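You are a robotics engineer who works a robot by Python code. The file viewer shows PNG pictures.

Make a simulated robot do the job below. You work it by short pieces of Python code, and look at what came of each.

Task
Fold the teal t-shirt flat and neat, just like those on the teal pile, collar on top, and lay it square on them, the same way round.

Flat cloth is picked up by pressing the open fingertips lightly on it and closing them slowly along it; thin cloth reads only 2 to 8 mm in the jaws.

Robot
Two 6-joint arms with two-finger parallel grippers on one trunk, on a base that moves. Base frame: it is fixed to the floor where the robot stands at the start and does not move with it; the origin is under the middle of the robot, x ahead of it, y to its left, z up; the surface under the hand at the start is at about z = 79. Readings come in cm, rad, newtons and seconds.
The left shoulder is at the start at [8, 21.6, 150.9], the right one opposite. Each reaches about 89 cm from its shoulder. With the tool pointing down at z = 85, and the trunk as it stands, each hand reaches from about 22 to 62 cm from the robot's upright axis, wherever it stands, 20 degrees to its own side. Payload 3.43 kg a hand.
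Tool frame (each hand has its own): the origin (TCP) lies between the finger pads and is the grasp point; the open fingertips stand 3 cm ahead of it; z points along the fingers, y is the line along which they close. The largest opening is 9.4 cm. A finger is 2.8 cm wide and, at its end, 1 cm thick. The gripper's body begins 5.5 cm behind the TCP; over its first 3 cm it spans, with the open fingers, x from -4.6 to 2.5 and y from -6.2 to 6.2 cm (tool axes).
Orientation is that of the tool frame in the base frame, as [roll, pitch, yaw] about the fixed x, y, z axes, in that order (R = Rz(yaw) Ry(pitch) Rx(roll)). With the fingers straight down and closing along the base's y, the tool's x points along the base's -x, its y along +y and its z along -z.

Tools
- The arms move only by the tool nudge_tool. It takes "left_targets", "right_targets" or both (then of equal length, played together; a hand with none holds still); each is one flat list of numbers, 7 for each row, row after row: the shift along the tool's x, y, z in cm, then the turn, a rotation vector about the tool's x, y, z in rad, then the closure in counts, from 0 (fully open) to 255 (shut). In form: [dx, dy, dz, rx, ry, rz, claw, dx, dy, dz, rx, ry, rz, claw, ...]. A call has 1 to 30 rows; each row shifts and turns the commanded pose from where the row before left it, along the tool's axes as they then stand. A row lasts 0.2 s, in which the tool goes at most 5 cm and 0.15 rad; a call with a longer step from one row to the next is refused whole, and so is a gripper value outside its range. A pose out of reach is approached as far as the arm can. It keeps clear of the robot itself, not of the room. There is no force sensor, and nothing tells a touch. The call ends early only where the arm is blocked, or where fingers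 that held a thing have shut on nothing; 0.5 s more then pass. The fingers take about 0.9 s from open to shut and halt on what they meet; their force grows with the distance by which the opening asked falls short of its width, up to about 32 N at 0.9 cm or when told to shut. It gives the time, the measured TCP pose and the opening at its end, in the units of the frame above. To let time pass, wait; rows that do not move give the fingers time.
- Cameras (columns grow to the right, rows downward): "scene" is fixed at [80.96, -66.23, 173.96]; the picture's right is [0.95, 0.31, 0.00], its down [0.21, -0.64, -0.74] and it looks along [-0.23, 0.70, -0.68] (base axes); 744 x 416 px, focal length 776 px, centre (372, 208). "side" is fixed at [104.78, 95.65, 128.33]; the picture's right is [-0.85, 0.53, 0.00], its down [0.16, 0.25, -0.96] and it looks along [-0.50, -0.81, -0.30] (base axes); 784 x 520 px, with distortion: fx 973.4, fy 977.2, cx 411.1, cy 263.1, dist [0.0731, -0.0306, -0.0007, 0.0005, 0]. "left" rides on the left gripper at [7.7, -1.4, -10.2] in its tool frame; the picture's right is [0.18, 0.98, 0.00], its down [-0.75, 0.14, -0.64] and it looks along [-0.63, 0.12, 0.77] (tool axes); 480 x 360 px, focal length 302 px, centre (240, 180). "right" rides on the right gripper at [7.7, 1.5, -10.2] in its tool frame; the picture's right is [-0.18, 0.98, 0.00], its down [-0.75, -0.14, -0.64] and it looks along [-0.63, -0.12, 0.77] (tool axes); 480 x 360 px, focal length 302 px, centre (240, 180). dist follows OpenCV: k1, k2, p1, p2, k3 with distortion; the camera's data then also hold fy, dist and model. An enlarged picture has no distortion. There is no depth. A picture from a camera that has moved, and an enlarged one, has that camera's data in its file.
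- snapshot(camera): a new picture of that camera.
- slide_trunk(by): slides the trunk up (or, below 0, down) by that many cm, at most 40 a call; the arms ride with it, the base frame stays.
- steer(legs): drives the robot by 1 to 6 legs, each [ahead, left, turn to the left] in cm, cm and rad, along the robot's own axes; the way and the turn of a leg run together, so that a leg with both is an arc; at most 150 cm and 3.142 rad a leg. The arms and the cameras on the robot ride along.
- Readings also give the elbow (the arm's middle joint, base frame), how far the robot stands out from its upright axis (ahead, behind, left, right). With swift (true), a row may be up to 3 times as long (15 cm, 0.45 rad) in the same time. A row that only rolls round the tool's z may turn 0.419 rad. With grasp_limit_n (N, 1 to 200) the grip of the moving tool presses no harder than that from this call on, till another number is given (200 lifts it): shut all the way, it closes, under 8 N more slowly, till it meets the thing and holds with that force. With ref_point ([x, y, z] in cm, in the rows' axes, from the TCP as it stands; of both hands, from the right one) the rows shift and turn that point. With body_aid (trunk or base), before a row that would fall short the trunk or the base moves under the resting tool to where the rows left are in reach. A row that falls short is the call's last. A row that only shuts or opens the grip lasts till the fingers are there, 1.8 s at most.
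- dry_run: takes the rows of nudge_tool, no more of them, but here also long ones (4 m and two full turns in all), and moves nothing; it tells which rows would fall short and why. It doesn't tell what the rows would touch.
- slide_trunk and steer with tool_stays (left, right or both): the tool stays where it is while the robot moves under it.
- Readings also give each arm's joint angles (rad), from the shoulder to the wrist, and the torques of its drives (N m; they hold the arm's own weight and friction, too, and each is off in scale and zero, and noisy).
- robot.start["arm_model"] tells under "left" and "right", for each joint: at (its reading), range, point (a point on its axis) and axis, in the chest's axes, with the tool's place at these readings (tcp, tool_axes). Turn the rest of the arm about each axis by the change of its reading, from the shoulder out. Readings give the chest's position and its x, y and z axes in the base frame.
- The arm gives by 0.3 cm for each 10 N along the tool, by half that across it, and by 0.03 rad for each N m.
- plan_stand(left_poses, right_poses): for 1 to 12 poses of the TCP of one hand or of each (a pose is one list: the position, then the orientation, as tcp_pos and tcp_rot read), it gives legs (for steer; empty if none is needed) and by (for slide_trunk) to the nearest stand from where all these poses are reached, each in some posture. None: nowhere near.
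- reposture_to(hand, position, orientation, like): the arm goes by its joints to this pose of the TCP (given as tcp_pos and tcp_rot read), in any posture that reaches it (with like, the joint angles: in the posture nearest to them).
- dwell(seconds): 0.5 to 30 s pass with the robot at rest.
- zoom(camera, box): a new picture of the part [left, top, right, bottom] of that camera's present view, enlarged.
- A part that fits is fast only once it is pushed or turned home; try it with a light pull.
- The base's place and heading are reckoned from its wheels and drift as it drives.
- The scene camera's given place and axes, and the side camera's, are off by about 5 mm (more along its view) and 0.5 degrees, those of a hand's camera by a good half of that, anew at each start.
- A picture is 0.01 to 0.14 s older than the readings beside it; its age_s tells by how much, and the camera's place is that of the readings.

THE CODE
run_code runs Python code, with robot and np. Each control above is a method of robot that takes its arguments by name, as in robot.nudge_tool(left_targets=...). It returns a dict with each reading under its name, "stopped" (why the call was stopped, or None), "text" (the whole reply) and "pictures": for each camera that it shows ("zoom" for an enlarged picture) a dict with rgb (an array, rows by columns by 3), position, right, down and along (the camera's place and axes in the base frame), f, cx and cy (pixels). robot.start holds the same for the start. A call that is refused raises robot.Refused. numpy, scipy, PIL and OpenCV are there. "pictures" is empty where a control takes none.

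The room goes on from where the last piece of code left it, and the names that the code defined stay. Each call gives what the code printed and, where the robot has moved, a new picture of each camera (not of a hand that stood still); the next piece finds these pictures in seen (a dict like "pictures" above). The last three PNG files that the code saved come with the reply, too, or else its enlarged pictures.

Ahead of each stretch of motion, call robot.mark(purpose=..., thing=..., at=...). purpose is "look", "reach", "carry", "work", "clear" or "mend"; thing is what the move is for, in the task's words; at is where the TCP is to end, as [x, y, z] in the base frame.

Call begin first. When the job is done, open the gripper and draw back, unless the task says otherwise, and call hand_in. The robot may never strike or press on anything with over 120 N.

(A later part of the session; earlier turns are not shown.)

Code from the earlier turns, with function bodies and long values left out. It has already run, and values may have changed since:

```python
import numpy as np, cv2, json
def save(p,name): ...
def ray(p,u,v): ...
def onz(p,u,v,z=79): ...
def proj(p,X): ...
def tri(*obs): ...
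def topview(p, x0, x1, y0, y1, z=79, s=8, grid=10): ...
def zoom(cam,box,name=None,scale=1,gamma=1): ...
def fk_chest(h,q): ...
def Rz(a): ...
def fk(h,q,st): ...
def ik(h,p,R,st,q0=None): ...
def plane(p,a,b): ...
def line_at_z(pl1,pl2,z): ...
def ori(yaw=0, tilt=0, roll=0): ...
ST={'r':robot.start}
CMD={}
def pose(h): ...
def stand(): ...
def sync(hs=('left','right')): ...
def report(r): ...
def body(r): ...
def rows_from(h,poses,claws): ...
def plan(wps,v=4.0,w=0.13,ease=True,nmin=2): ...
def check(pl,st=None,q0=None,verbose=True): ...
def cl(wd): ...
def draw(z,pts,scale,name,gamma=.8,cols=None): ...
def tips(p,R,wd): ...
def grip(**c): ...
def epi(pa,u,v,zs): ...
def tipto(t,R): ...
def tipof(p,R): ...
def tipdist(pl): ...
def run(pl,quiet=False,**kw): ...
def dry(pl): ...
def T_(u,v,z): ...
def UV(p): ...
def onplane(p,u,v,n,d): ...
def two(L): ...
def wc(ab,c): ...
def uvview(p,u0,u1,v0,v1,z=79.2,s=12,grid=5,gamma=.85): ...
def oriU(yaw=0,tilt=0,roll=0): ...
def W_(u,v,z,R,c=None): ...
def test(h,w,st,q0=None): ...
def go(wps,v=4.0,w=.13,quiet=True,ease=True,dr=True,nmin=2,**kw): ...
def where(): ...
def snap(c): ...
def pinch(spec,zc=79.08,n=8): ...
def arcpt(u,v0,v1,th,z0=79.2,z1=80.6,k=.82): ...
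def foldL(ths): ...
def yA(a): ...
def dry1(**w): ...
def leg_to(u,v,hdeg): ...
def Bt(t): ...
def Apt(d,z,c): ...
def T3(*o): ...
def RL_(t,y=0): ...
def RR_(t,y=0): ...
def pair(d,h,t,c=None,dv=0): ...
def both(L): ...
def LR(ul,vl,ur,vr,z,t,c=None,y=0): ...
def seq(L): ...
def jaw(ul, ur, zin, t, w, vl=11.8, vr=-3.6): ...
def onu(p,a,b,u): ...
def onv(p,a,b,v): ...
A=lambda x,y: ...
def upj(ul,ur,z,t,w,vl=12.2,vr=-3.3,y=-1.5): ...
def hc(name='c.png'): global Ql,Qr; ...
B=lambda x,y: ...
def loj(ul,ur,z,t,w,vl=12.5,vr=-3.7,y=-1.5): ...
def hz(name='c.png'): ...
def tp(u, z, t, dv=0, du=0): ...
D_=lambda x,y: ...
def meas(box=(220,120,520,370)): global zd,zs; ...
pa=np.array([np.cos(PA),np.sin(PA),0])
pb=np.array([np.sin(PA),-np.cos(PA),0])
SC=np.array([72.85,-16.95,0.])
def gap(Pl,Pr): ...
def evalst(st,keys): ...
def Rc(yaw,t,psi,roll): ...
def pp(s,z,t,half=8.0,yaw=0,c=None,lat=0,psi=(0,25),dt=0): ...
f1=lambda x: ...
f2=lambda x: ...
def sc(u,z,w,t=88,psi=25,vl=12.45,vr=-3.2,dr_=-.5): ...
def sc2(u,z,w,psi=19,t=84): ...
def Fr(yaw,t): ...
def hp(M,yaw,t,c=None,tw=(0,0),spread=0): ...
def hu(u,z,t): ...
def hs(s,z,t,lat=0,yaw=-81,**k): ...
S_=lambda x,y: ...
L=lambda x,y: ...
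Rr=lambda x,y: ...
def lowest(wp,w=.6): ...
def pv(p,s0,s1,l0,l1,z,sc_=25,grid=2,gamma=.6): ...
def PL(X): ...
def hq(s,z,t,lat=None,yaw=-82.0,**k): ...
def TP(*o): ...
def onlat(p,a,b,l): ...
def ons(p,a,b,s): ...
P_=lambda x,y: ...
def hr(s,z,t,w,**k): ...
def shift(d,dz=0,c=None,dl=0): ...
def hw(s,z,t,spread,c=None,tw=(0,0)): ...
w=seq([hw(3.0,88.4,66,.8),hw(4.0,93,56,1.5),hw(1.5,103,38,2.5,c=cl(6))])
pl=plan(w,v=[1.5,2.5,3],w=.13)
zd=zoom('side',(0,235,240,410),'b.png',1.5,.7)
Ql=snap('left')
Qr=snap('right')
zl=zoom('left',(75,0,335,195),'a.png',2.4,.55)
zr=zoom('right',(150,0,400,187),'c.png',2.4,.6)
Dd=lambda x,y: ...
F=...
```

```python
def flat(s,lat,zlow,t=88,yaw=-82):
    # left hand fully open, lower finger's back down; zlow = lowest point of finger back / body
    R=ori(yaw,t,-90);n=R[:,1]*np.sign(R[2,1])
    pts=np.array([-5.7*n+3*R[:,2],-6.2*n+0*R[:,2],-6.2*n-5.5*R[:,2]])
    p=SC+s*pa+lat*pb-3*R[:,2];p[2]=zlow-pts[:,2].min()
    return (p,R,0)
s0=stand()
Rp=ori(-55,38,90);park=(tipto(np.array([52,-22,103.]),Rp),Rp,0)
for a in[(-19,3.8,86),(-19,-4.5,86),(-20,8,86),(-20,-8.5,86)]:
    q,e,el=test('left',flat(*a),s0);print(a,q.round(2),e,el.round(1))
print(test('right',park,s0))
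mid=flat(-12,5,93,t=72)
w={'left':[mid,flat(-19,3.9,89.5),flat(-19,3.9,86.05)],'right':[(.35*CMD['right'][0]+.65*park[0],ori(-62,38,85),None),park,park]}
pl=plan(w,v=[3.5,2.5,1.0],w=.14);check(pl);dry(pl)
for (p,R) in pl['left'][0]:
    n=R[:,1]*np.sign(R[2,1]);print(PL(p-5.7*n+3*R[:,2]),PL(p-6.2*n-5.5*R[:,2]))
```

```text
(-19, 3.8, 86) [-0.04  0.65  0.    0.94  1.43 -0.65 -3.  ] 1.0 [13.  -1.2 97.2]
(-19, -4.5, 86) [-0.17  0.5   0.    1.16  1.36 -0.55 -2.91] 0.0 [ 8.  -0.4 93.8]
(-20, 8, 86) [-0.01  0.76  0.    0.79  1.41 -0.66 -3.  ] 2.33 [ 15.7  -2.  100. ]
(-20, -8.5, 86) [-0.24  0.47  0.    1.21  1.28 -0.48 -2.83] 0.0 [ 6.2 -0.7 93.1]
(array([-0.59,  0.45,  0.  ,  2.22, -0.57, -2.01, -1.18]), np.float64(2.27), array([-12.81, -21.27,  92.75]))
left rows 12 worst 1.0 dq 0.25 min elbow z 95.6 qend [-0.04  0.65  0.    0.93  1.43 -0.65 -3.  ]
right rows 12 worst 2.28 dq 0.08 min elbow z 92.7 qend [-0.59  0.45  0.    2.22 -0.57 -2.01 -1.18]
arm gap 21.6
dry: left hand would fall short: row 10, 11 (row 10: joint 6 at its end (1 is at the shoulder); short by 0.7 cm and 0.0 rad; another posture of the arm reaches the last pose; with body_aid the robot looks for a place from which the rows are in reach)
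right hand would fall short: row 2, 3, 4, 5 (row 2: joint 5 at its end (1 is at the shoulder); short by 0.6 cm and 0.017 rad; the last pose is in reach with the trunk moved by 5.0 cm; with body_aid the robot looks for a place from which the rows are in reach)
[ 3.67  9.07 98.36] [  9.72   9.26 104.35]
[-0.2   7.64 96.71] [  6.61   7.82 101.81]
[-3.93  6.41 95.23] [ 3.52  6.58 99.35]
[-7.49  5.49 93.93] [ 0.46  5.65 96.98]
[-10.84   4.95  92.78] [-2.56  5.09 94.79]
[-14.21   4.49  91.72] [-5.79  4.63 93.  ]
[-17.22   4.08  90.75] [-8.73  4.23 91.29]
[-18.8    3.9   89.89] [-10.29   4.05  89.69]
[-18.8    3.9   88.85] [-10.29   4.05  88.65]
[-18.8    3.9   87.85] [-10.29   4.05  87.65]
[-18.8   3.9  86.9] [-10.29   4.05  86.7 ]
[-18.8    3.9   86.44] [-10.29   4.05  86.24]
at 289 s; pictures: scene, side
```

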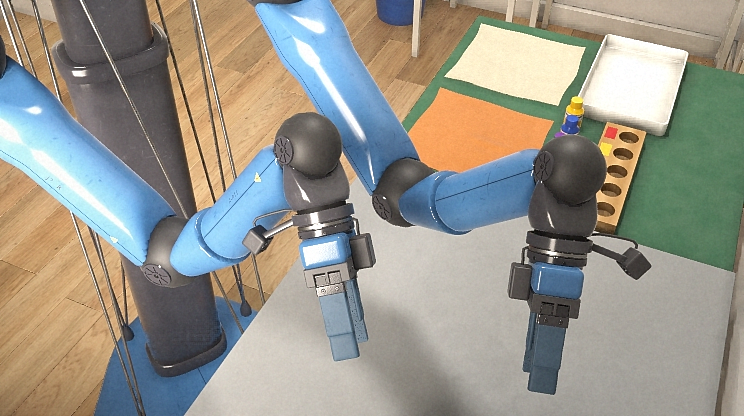

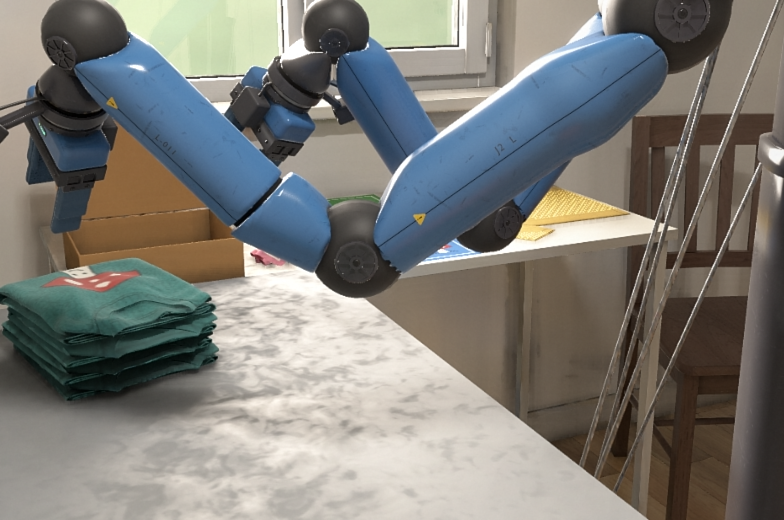

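```python
def flat(s,lat,zlow,t=87,yaw=-82,roll=0):
    R=ori(yaw,t,-90)@Rz(np.radians(roll));sg=np.sign(R[2,1])
    pts=np.array([[x,-sg*y,z] for y,z,xs in((5.7,3,1.3),(6.2,0,1.3),(6.2,-5.5,2.2)) for x in(-xs,xs)])@R.T
    p=SC+s*pa+lat*pb-3*R[:,2];p[2]=zlow-pts[:,2].min()
    return (p,R,0)
for t,yaw,ro in[(87,-82,0),(86,-82,0),(86,-85,0),(87,-82,3),(87,-82,-3),(86,-84,3),(86,-84,-3)]:
    q,e,el=test('left',flat(-19,3.8,85.7,t,yaw,ro),s0);print(t,yaw,ro,q.round(2),e)
for tp_,R_ in[((52,-24,100.),ori(-55,52,90)),((54,-26,102.),ori(-50,50,90)),((55,-24,101.),ori(-60,48,90))]:
    print(test('right',(tipto(np.array(tp_),R_),R_),s0))
```

```text
87 -82 0 [-0.04  0.66  0.    0.92  1.42 -0.65 -3.  ] 0.84
86 -82 0 [-0.04  0.66  0.    0.92  1.41 -0.66 -3.  ] 0.58
86 -85 0 [-0.03  0.68  0.    0.89  1.41 -0.72 -3.  ] 0.97
87 -82 3 [-0.05  0.65  0.    0.95  1.37 -0.65 -3.  ] 1.16
87 -82 -3 [-0.04  0.66  0.    0.9   1.46 -0.66 -3.  ] 0.49
86 -84 3 [-0.04  0.67  0.    0.93  1.37 -0.69 -3.  ] 1.17
86 -84 -3 [-0.03  0.69  0.    0.87  1.45 -0.7  -3.  ] 0.47
(array([-0.6 ,  0.3 ,  0.  ,  2.24, -0.64, -1.78, -1.13]), np.float64(0.0), array([-17.58, -20.87,  90.27]))
(array([-0.51,  0.4 ,  0.  ,  2.21, -0.5 , -1.81, -1.24]), np.float64(0.0), array([-14.65, -22.48,  91.74]))
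(array([-0.61,  0.45,  0.  ,  2.09, -0.68, -1.88, -1.07]), np.float64(0.0), array([-12.9 , -20.74,  92.68]))
at 289 s; pictures: none, as the robot has not moved
```

```python
for dz in(-4,-6,-8):
    st=(s0[0],s0[1],s0[2],s0[3]+dz)
    for a in[(-19,3.8,85.7),(-17.5,3.8,85.7),(-19,-4.5,85.7)]:
        q,e,el=test('left',flat(*a),st);print(dz,a,q.round(2),e,el.round(1))
    R_=ori(-58,52,90);print(test('right',(tipto(np.array((54,-24,96.)),R_),R_),st))
```

```text
-4 (-19, 3.8, 85.7) [-0.04  0.66  0.    1.    1.36 -0.68 -2.92] 0.0 [13.3 -1.3 93.5]
-4 (-17.5, 3.8, 85.7) [-0.02  0.62  0.    1.08  1.33 -0.7  -2.87] 0.0 [12.6 -0.2 92.4]
-4 (-19, -4.5, 85.7) [-0.17  0.51  0.    1.28  1.14 -0.6  -2.67] 0.0 [ 8.1 -0.5 89.9]
(array([-0.62,  0.36,  0.  ,  2.15, -0.69, -1.78, -1.07]), np.float64(0.0), array([-15.77, -20.55,  87.1 ]))
-6 (-19, 3.8, 85.7) [-0.04  0.67  0.    1.06  1.29 -0.69 -2.82] 0.0 [13.3 -1.3 91.5]
-6 (-17.5, 3.8, 85.7) [-0.02  0.62  0.    1.14  1.26 -0.72 -2.78] 0.0 [12.7 -0.3 90.5]
-6 (-19, -4.5, 85.7) [-0.17  0.52  0.    1.33  1.07 -0.62 -2.58] 0.0 [ 8.2 -0.6 88. ]
(array([-0.62,  0.4 ,  0.  ,  2.16, -0.7 , -1.83, -1.11]), np.float64(0.0), array([-14.34, -20.56,  85.84]))
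-8 (-19, 3.8, 85.7) [-0.04  0.67  0.    1.12  1.22 -0.71 -2.74] 0.0 [13.4 -1.4 89.7]
-8 (-17.5, 3.8, 85.7) [-0.02  0.63  0.    1.19  1.2  -0.74 -2.7 ] 0.0 [12.8 -0.4 88.7]
-8 (-19, -4.5, 85.7) [-0.17  0.53  0.    1.37  1.   -0.65 -2.5 ] 0.0 [ 8.5 -0.9 86.3]
(array([-0.62,  0.45,  0.  ,  2.18, -0.71, -1.87, -1.15]), np.float64(0.0), array([-12.88, -20.57,  84.7 ]))
at 289 s; pictures: none, as the robot has not moved
```

```python
robot.mark(purpose='work',thing='folded teal t-shirt',at=[float(x) for x in flat(-19,3.9,86.05)[0]])
body(robot.slide_trunk(by=-4))
Rp=ori(-58,52,90);park=(tipto(np.array([54,-24,96.]),Rp),Rp,0)
w={'left':[flat(-10,5.5,91.3,t=66),flat(-18.5,4.0,89.8,t=85),flat(-19,3.9,88),flat(-19,3.9,86.1)],'right':[(.35*CMD['right'][0]+.65*park[0],ori(-60,48,86),0),park,park,park]}
vv=[3.5,2.8,1.2,.7]
pl=plan(w,v=vv,w=.14);check(pl)
for (p,R) in pl['left'][0]:
    n=R[:,1]*np.sign(R[2,1]);print(PL(p-5.7*n+3*R[:,2]),PL(p-6.2*n-5.5*R[:,2]))
go(w,v=vv,w=.14)
where()
zd=zoom('side',(0,200,280,410),'b.png',1.5,.7)
Qr=snap('right');save(draw(Qr,[],2.4,None,.6),'a.png')
```

```text
t 290.6 stopped None base [14.78, 16.8, -0.732] chest z 119.7
  left [82.06, -12.38, 101.26] [2.475, 0.019, 0.14] w 6.02 err [0. 0. 0.] q [0.182, 0.799, 0.0, 1.576, 0.538, -1.878, -2.152] tau [0.27, 21.0, 0.04, 6.09, 0.29, 0.66, -0.07]
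  right [60.39, -15.23, 101.59] [-2.452, 0.246, -2.796] w 6.02 err [0. 0. 0.] q [-0.73, 0.646, 0.0, 1.888, -0.621, -1.972, -0.67] tau [0.27, 16.35, 0.39, 4.96, -0.2, 0.69, 0.01]
left rows 12 worst 0.0 dq 0.2 min elbow z 92.4 qend [-0.04  0.67  0.    1.01  1.35 -0.68 -2.9 ]
right rows 12 worst 0.0 dq 0.09 min elbow z 87.1 qend [-0.62  0.36  0.    2.15 -0.69 -1.78 -1.07]
arm gap 21.7
[ 3.77  8.97 94.61] [  9.84   9.17 100.58]
[-0.05  7.53 93.25] [ 6.78  7.71 98.33]
[-3.82  6.35 92.14] [ 3.64  6.51 96.24]
[-7.54  5.56 91.32] [ 0.41  5.7  94.37]
[-11.4    4.96  90.81] [-3.17  5.1  92.98]
[-15.22   4.38  90.48] [-6.8   4.53 91.77]
[-17.79   4.03  90.11] [-9.29  4.18 90.5 ]
[-18.48   3.93  89.14] [-9.97  4.08 89.22]
[-18.7    3.91  88.11] [-10.19   4.05  88.06]
[-18.7    3.91  87.31] [-10.19   4.05  87.26]
[-18.7    3.91  86.68] [-10.19   4.05  86.62]
[-18.7    3.91  86.44] [-10.19   4.05  86.39]
left tip [ 43.93 -43.86  92.41] w 9.21 err [-0.03  0.07  0.28] tau [0.16, 16.07, 0.18, 4.9]
right tip [ 17.37 -35.39  95.9 ] w 9.34 err [ 0.03 -0.01 -0.1 ] tau [0.55, 12.75, 0.69, 5.52]
at 294 s; pictures: scene, right, left, side, b.png, a.png
```

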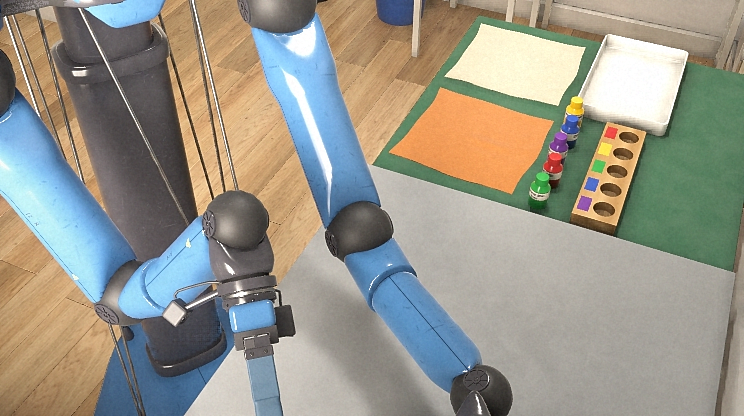

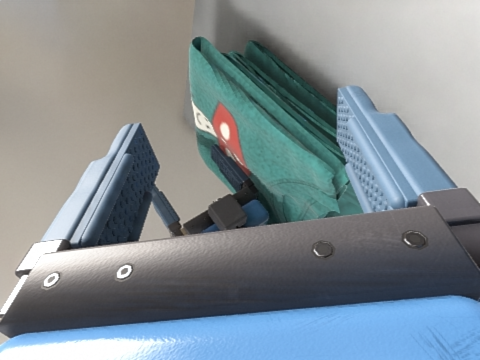

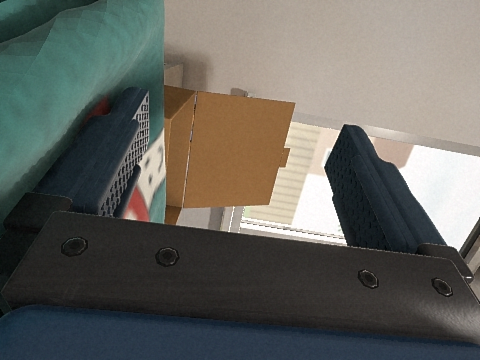

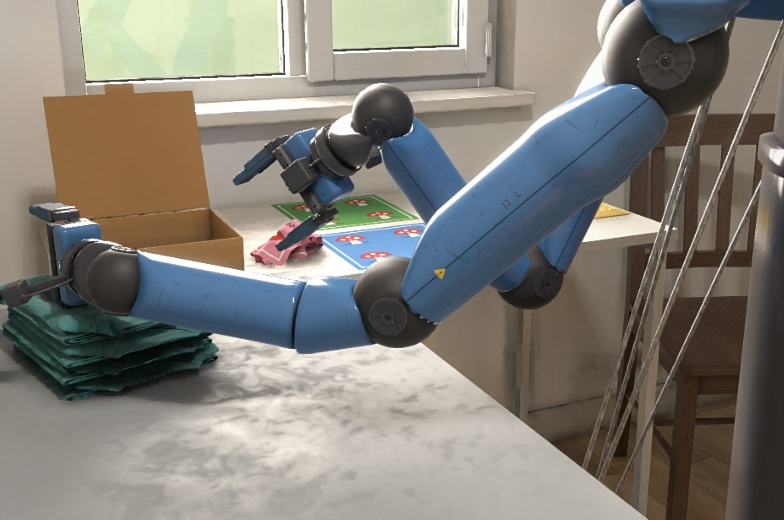

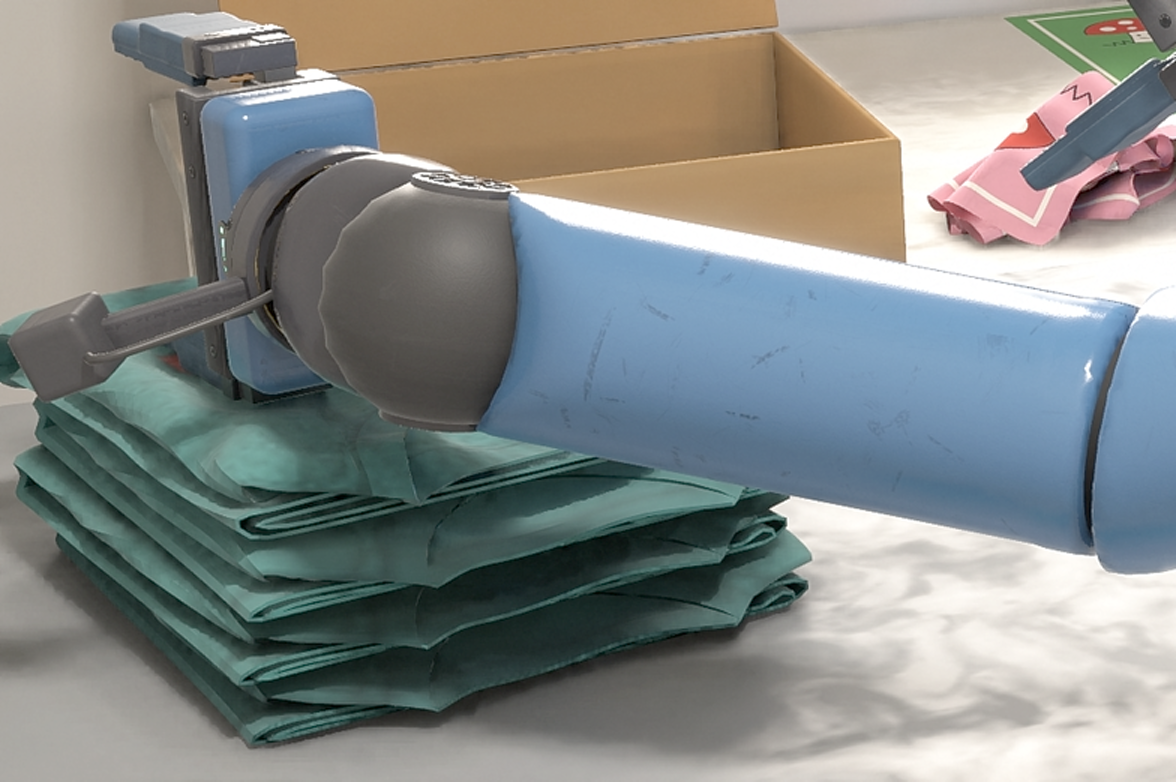

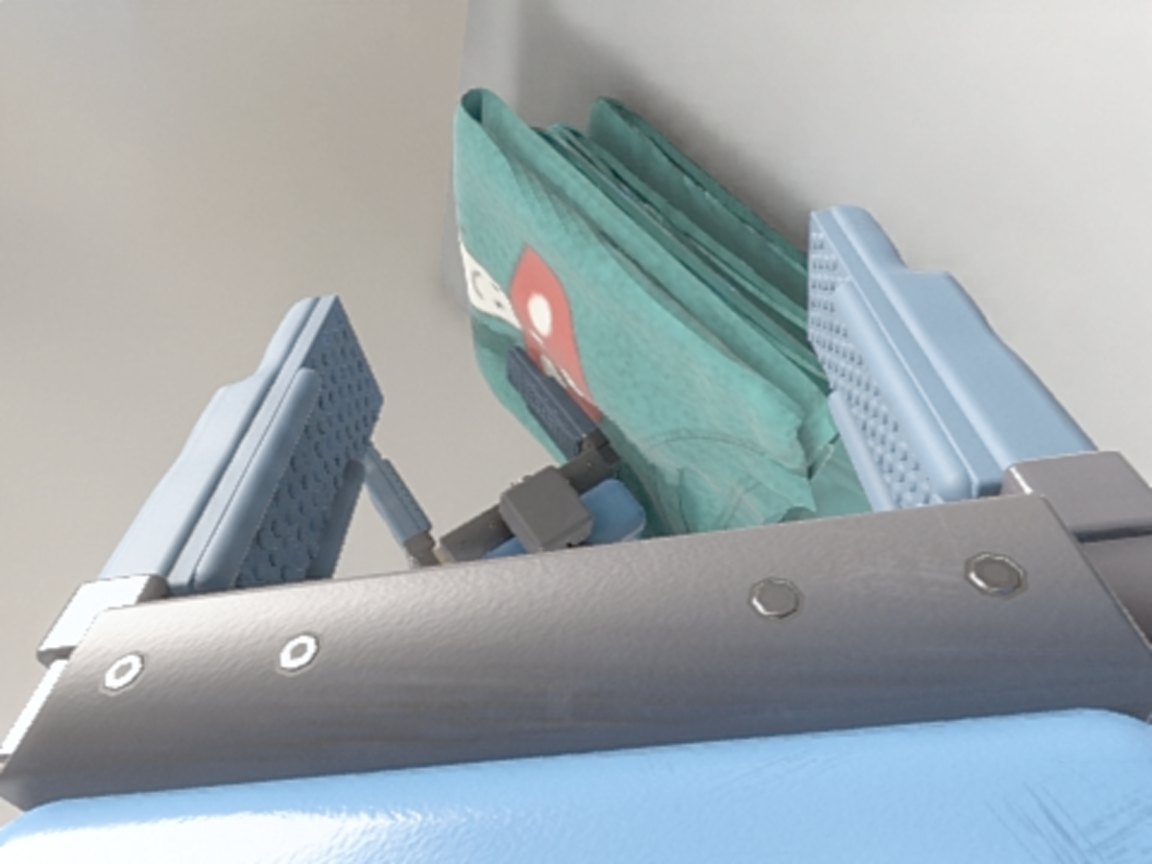

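```python
def sh1(d,dz,dl=0): return {'left':[(CMD['left'][0]+a*pa+np.array([0,0,b])+dl*pb,CMD['left'][1],0) for a,b in zip(d,dz)]}
zr0=zoom('right',(170,20,370,200));zd0=zd
go(sh1([0],[.2]),v=.2,dr=False);where()
go(sh1([1.0],[0]),v=.4,dr=False);where()
zd=zoom('side',(0,200,280,410),'b.png',1.5,.7)
zr=zoom('right',(170,20,370,200))
save(np.hstack([draw(zr0,[],1.5,None,.6),draw(zr,[],1.5,None,.6)]),'a.png')
```

```text
left tip [ 43.92 -43.87  92.5 ] w 9.24 err [-0.04  0.06  0.18] tau [-0.03, 17.24, 0.17, 5.91]
right tip [ 17.37 -35.44  95.9 ] w 9.34 err [ 0.02 -0.06 -0.1 ] tau [-0.09, 13.6, 0.43, 5.18]
left tip [ 43.66 -43.04  92.46] w 9.24 err [-0.06 -0.08  0.12] tau [1.51, 15.63, 0.13, 5.55]
right tip [ 17.38 -35.51  95.88] w 9.34 err [ 0.03 -0.13 -0.12] tau [0.31, 13.06, 0.48, 5.26]
at 296 s; pictures: scene, left, side, b.png, a.png
```

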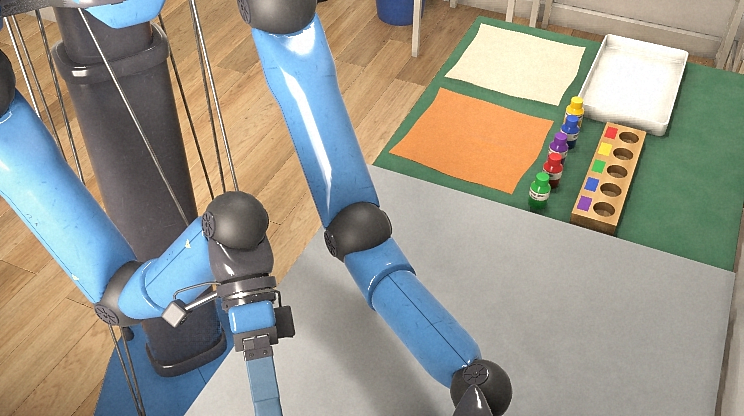

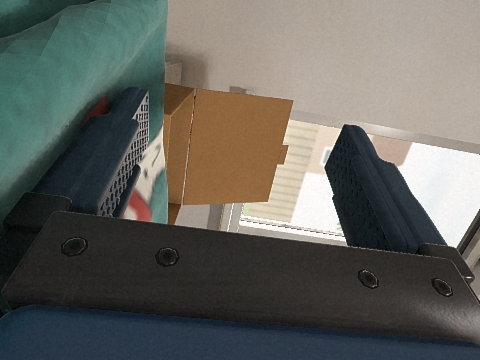

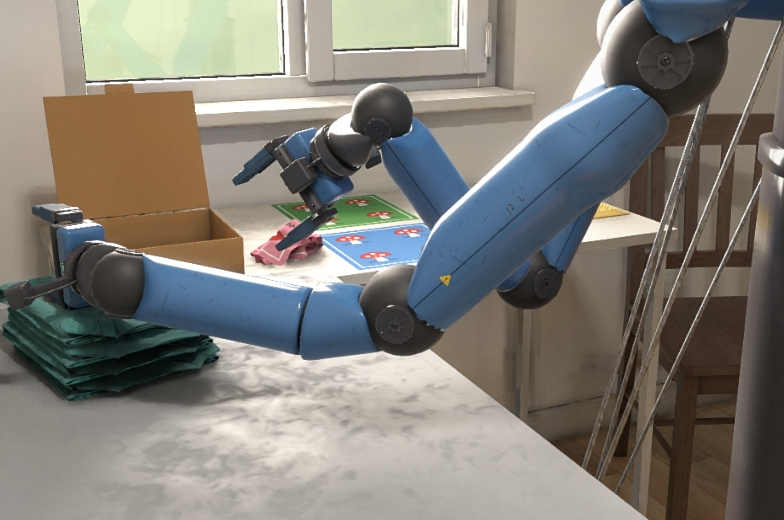

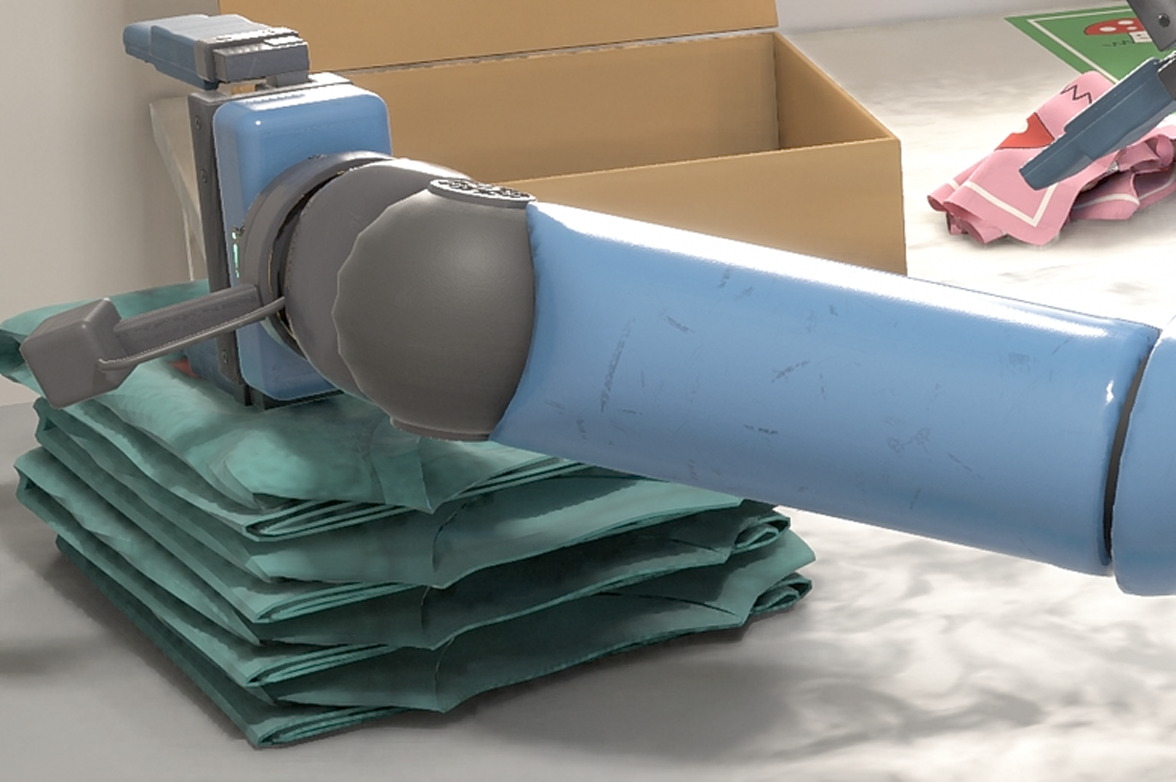

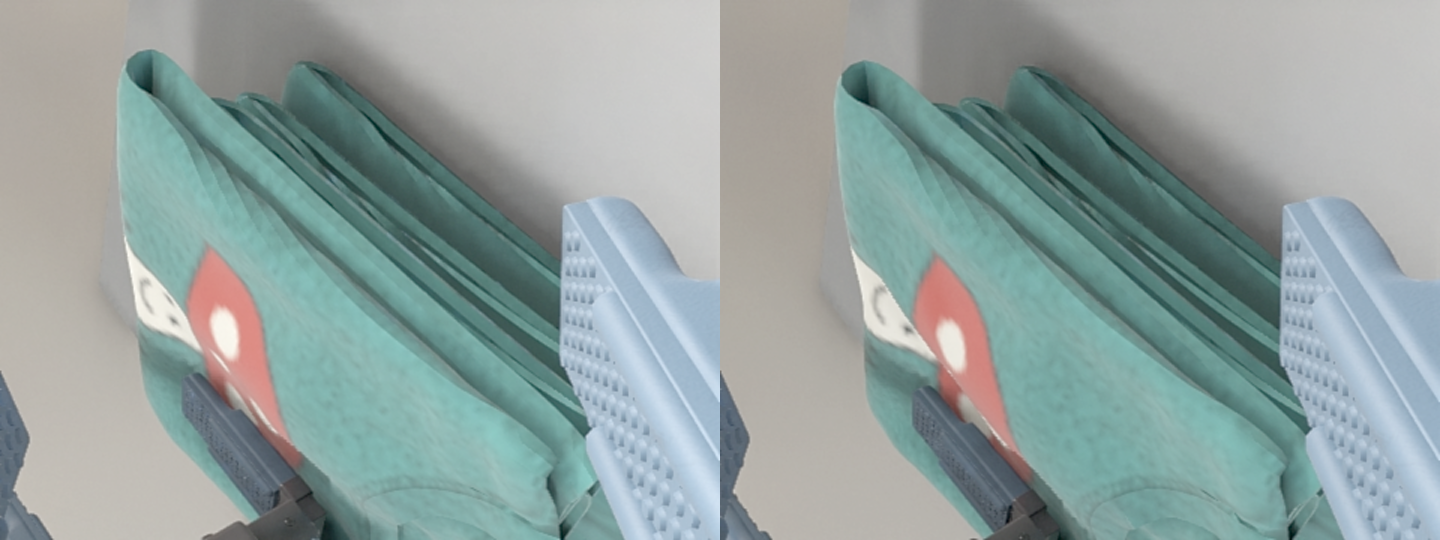

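```python
go(sh1([1.15],[.05]),v=.4,dr=False)
c0=CMD['left'][0].copy()
go(sh1([0,0],[2,5.5]),v=[1.0,2],dr=False);where()
zd=zoom('side',(0,200,280,410),'b.png',1.5,.7)
zr=zoom('right',(170,20,370,230),'a.png',2.4,.6)
Ql=snap('left');save(draw(Ql,[],2.4,None,.6),'c.png')
```

```text
left tip [ 43.37 -41.82  97.71] w 9.34 err [-0.05  0.03 -0.16] tau [-0.05, 20.59, 0.15, 8.45]
right tip [ 17.43 -35.48  95.88] w 9.34 err [ 0.08 -0.11 -0.12] tau [-0.35, 12.82, 0.71, 5.29]
at 299 s; pictures: scene, left, side, b.png, a.png, c.png
```

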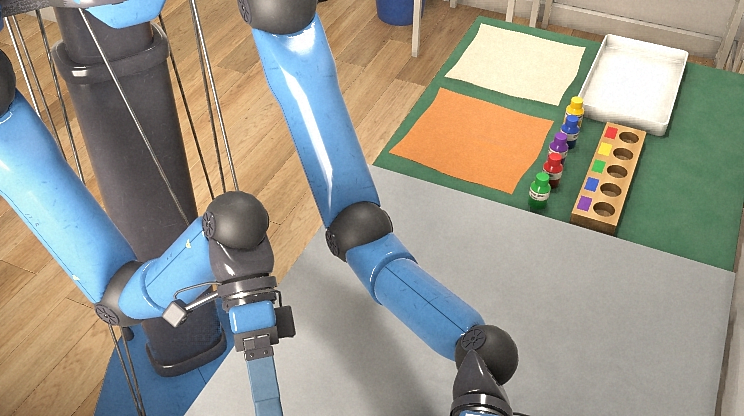

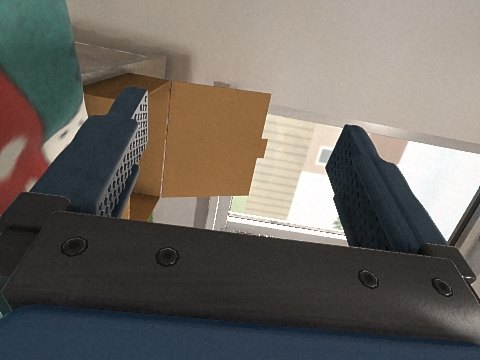

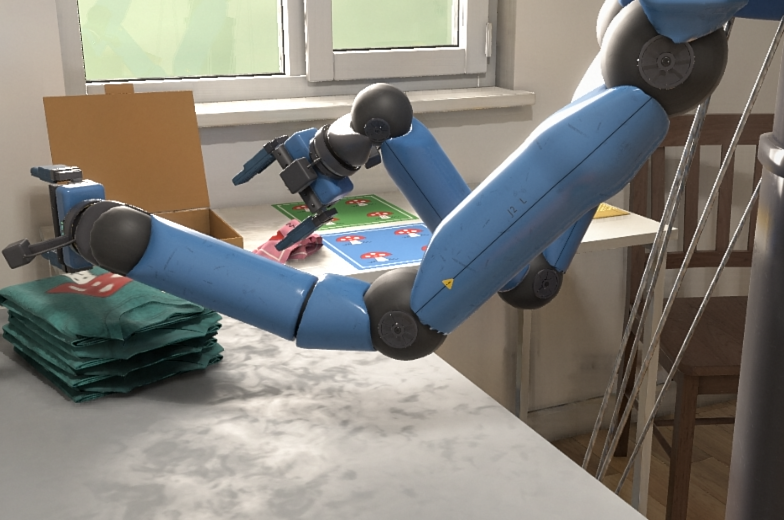

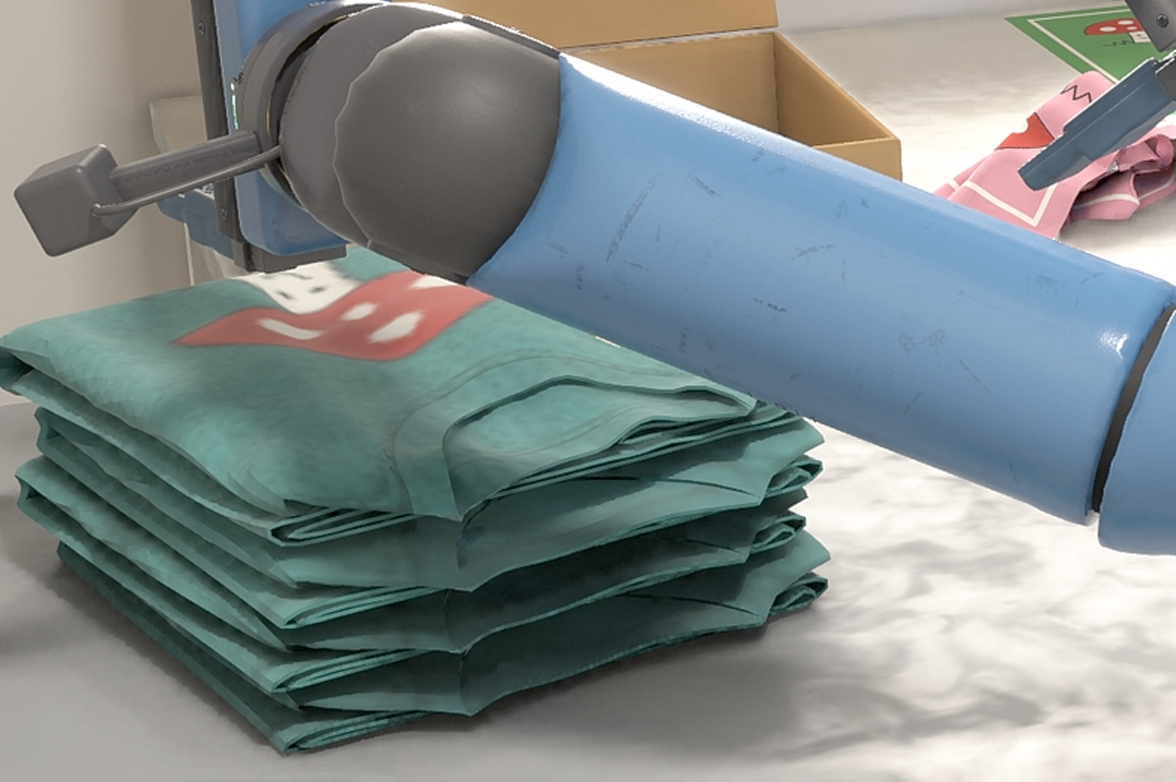

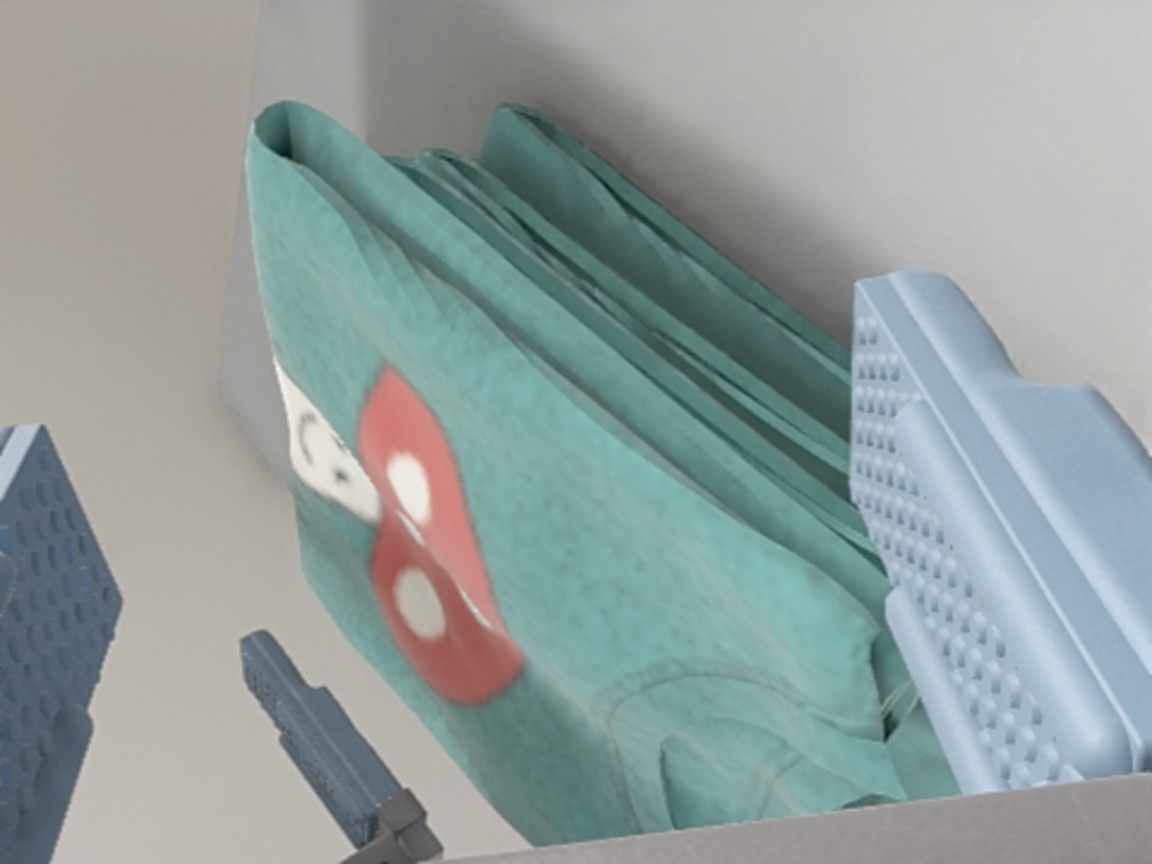

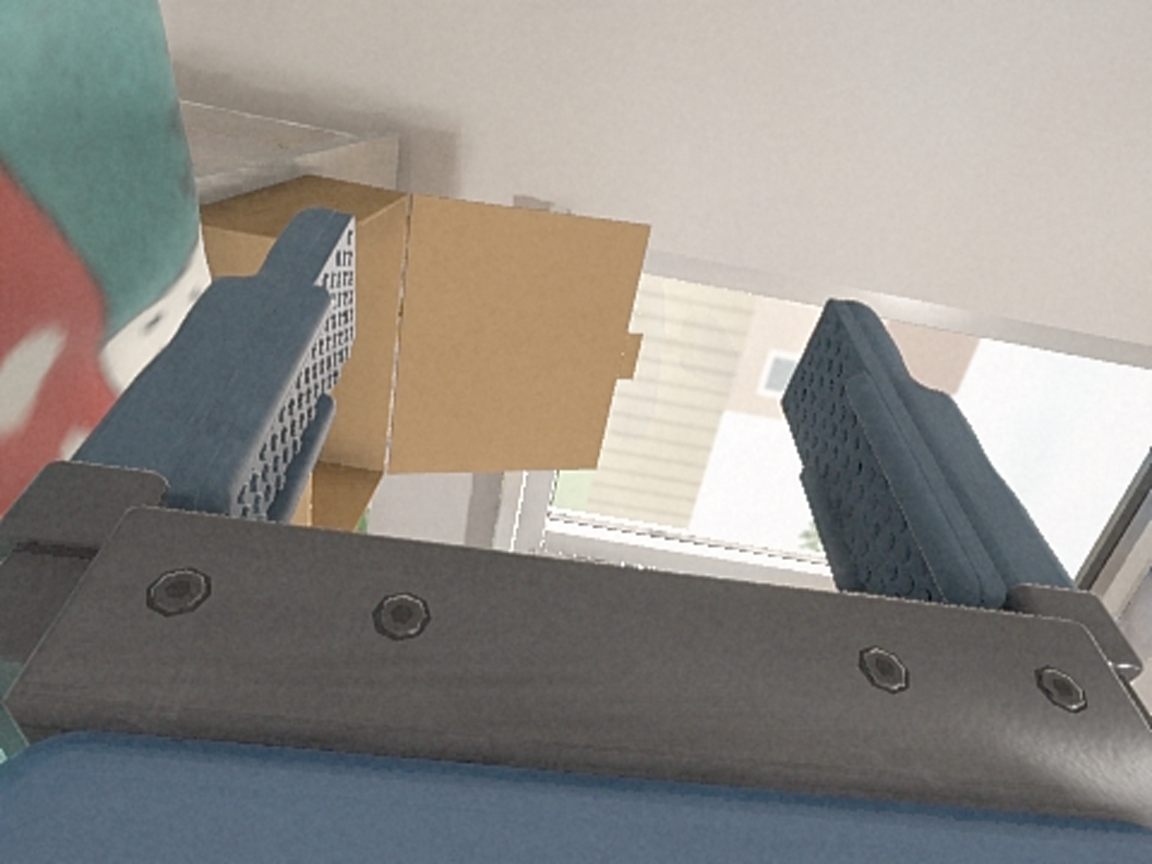

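```python
Dd=lambda x,y:(zd,x/1.5,y/1.5);Rr=lambda x,y:(zr,x/2.4,y/2.4)
print('pile bottom corners now',PL(onz(*Dd(288,751),79.1)),PL(onz(*Dd(826,582),79.4)),PL(onz(*Dd(58,545),80)))
print('start',PL(onz(*P_(345,750),79.1)),PL(onz(*P_(1120,537),79.4)),PL(onz(*P_(84,462),80)))
print('pile necks',PL(onz(*Dd(471,591),83.7)),PL(onz(*Dd(757,508),83.7)),' start',PL(onz(*P_(592,527),83.7)),PL(onz(*P_(1013,413),83.7)))
print('my necks',PL(onz(*Dd(460,521),85.85)),PL(onz(*Dd(752,412),86.0)))
print('my neck -x tri',TP(Dd(752,410),Rr(905,797)))
print('+x spot',TP(Dd(290,329),Rr(421,603)),'-x spot',TP(Dd(432,282),Rr(408,486)),'eye',TP(Dd(290,295),Rr(340,476)),'stem/cap',TP(Dd(300,317),Rr(378,522)),'cap +x',TP(Dd(178,342),Rr(470,705)))
for l in(-10,-10.5,-11): print(l,'my fold -x',onlat(*Rr(270,108),l),'pile top fold',onlat(*Rr(388,157),l),'2nd',onlat(*Rr(425,152),l),'bottom',onlat(*Rr(497,108),l),'my shoulder',onlat(*Rr(878,633),l))
```

```text
pile bottom corners now [ 1.75 10.48 79.1 ] [ 1.37 -9.   79.4 ] [-17.97  10.48  80.  ]
start [ 0.41 10.98 79.1 ] [ 1.58 -8.35 79.4 ] [-18.74   9.86  80.  ]
pile necks [ 3.92  4.96 83.7 ] [ 3.47 -5.42 83.7 ]  start [ 2.39  5.52 83.7 ] [ 2.29 -5.28 83.7 ]
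my necks [ 3.3   4.85 85.85] [ 0.74 -6.93 86.  ]
my neck -x tri (array([ 1.28, -6.72, 86.19]), [0.1, 0.1])
+x spot (array([-14.18,   2.84,  87.22]), [0.1, 0.1]) -x spot (array([-14.82,  -2.79,  87.57]), [0.15, 0.15]) eye (array([-18.84,   0.95,  86.99]), [0.02, 0.02]) stem/cap (array([-16.85,   1.46,  86.83]), [0.05, 0.05]) cap +x (array([-12.15,   7.18,  87.42]), [0.96, 0.96])
-10 my fold -x [-22.98 -10.    86.12] pile top fold [-19.48 -10.    84.73] 2nd [-19.09 -10.    83.77] bottom [-19.48 -10.    80.88] my shoulder [ -1.25 -10.    85.79]
-10.5 my fold -x [-22.36 -10.5   86.52] pile top fold [-18.95 -10.5   85.15] 2nd [-18.56 -10.5   84.22] bottom [-18.94 -10.5   81.4 ] my shoulder [ -1.14 -10.5   86.19]
-11 my fold -x [-21.74 -11.    86.91] pile top fold [-18.41 -11.    85.58] 2nd [-18.03 -11.    84.67] bottom [-18.4  -11.    81.92] my shoulder [ -1.04 -11.    86.59]
at 299 s; pictures: none, as the robot has not moved
```

```python
w={'left':[flat(-17.8,-2.2,90.0),flat(-18,-3.3,88),flat(-18,-3.3,86.2)]}
go(w,v=[2.5,1.3,.7])
where();print(ST['r']['left_joint torques'])
go({'left':[flat(-18,-3.3,86.62)]},v=.3,dr=False)
where();print(ST['r']['left_joint torques'])
zd0=zoom('side',(0,200,280,410));zr0=zoom('right',(170,20,370,230))
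go({'left':[flat(-17.0,-3.3,86.62)]},v=.4,dr=False)
where()
zd=zoom('side',(0,200,280,410));zr=zoom('right',(170,20,370,230))
save(np.hstack([draw(zr0,[],1.5,None,.6),draw(zr,[],1.5,None,.6)]),'a.png')
save(np.vstack([draw(zd0,[],1.5,None,.6)[330:],draw(zd,[],1.5,None,.6)[330:]]),'b.png')
```

```text
left tip [ 36.63 -44.69  92.23] w 9.24 err [-0.1  0.1 -0. ] tau [0.34, 16.19, 0.14, 5.82]
right tip [ 17.39 -35.45  95.9 ] w 9.34 err [ 0.04 -0.08 -0.1 ] tau [-0.1, 12.81, 0.45, 5.14]
[0.34, 16.19, 0.14, 5.82, 0.01, 0.11, -0.06]
left tip [ 36.65 -44.69  92.45] w 9.28 err [-0.08  0.09 -0.19] tau [0.37, 18.1, 0.09, 7.67]
right tip [ 17.41 -35.47  95.87] w 9.34 err [ 0.06 -0.1  -0.13] tau [-0.21, 13.62, 0.5, 5.36]
[0.37, 18.1, 0.09, 7.67, 0.26, 0.26, -0.04]
left tip [ 36.42 -43.72  92.46] w 9.31 err [-0.06  0.09 -0.19] tau [0.78, 17.26, 0.03, 7.72]
right tip [ 17.42 -35.49  95.87] w 9.34 err [ 0.07 -0.12 -0.13] tau [-0.01, 12.85, 0.3, 5.44]
at 302 s; pictures: scene, left, side, a.png, b.png
```

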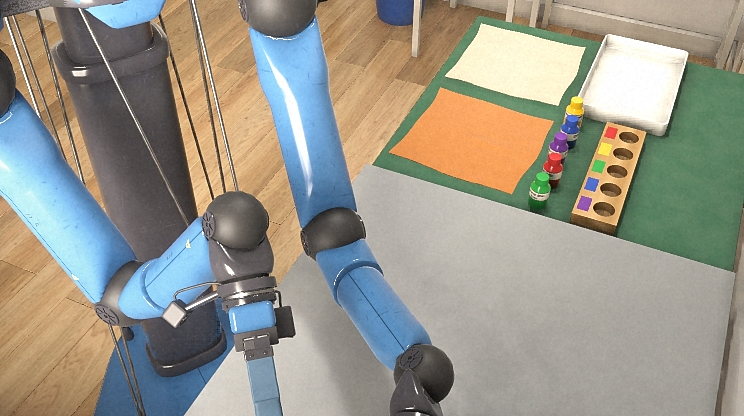

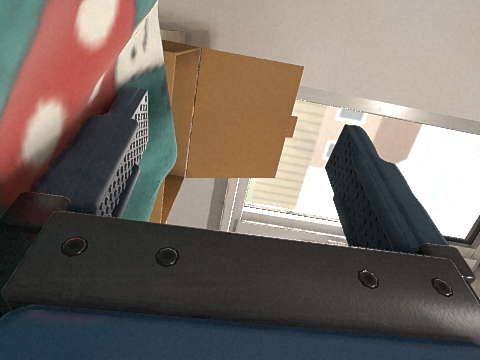

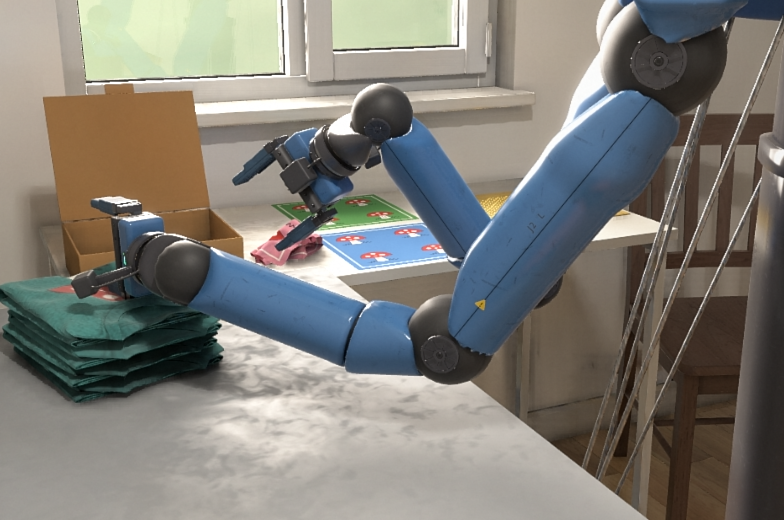

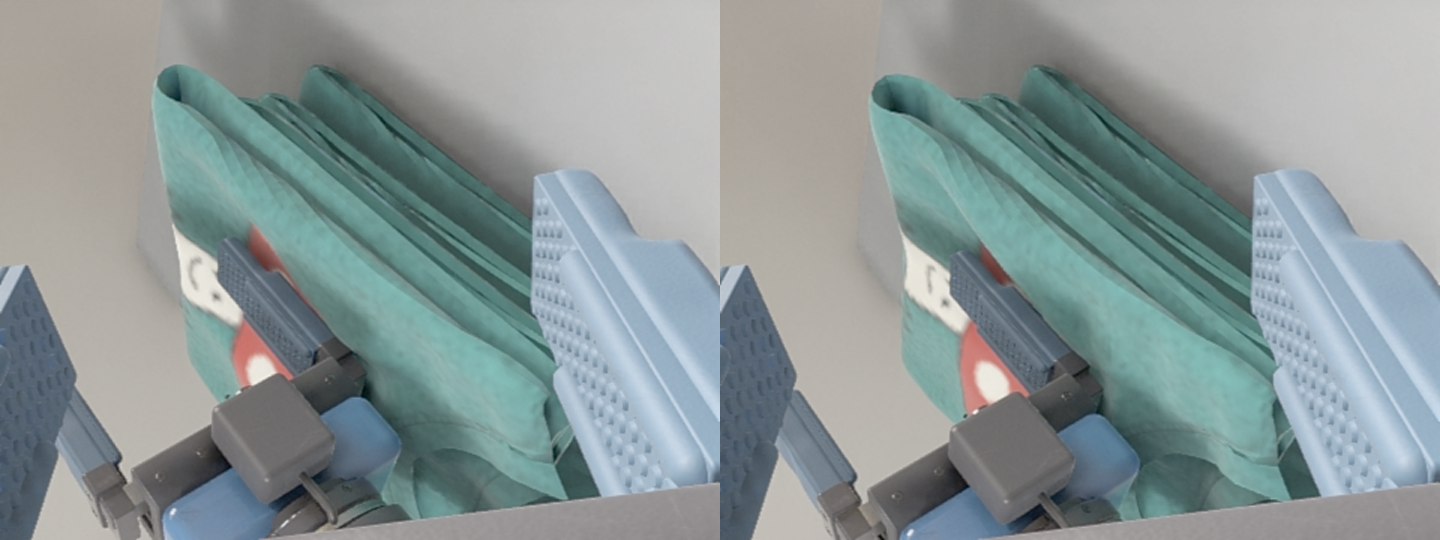

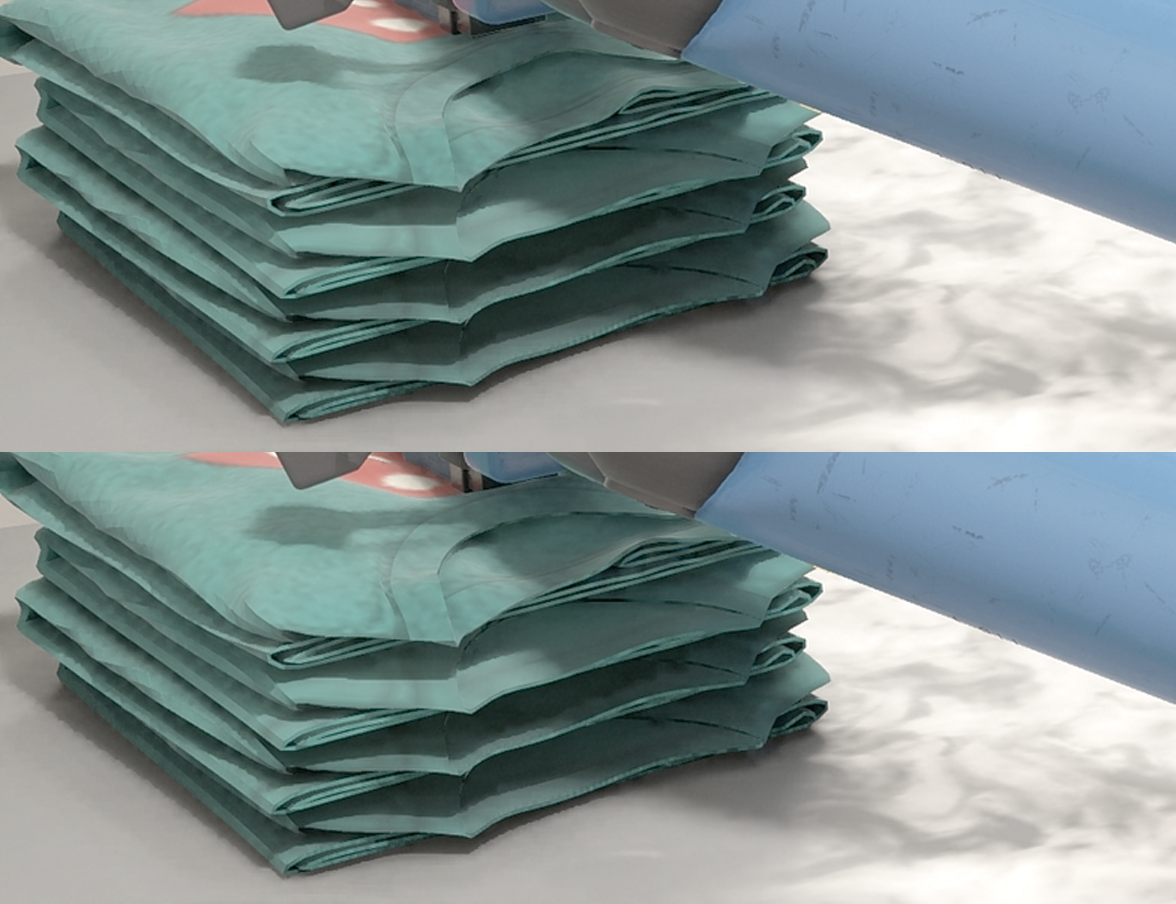

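```python
go({'left':[flat(-16.6,-3.3,88.6),flat(-12,-5.0,90.5),flat(-8.5,-6.6,90.5)]},v=[1.2,2.2,2.2])
where()
zd=zoom('side',(0,200,280,410),'b.png',1.5,.7)
zr=zoom('right',(170,20,370,230),'a.png',2.4,.6)
Ql=snap('left');save(draw(Ql,[],2.4,None,.6),'c.png')
```

```text
left tip [ 31.06 -36.28  96.38] w 9.34 err [-0.08  0.14 -0.15] tau [-0.19, 15.14, 0.13, 7.71]
right tip [ 17.43 -35.48  95.87] w 9.34 err [ 0.08 -0.11 -0.13] tau [-0.08, 13.07, 0.45, 5.17]
at 305 s; pictures: scene, left, side, b.png, a.png, c.png
```

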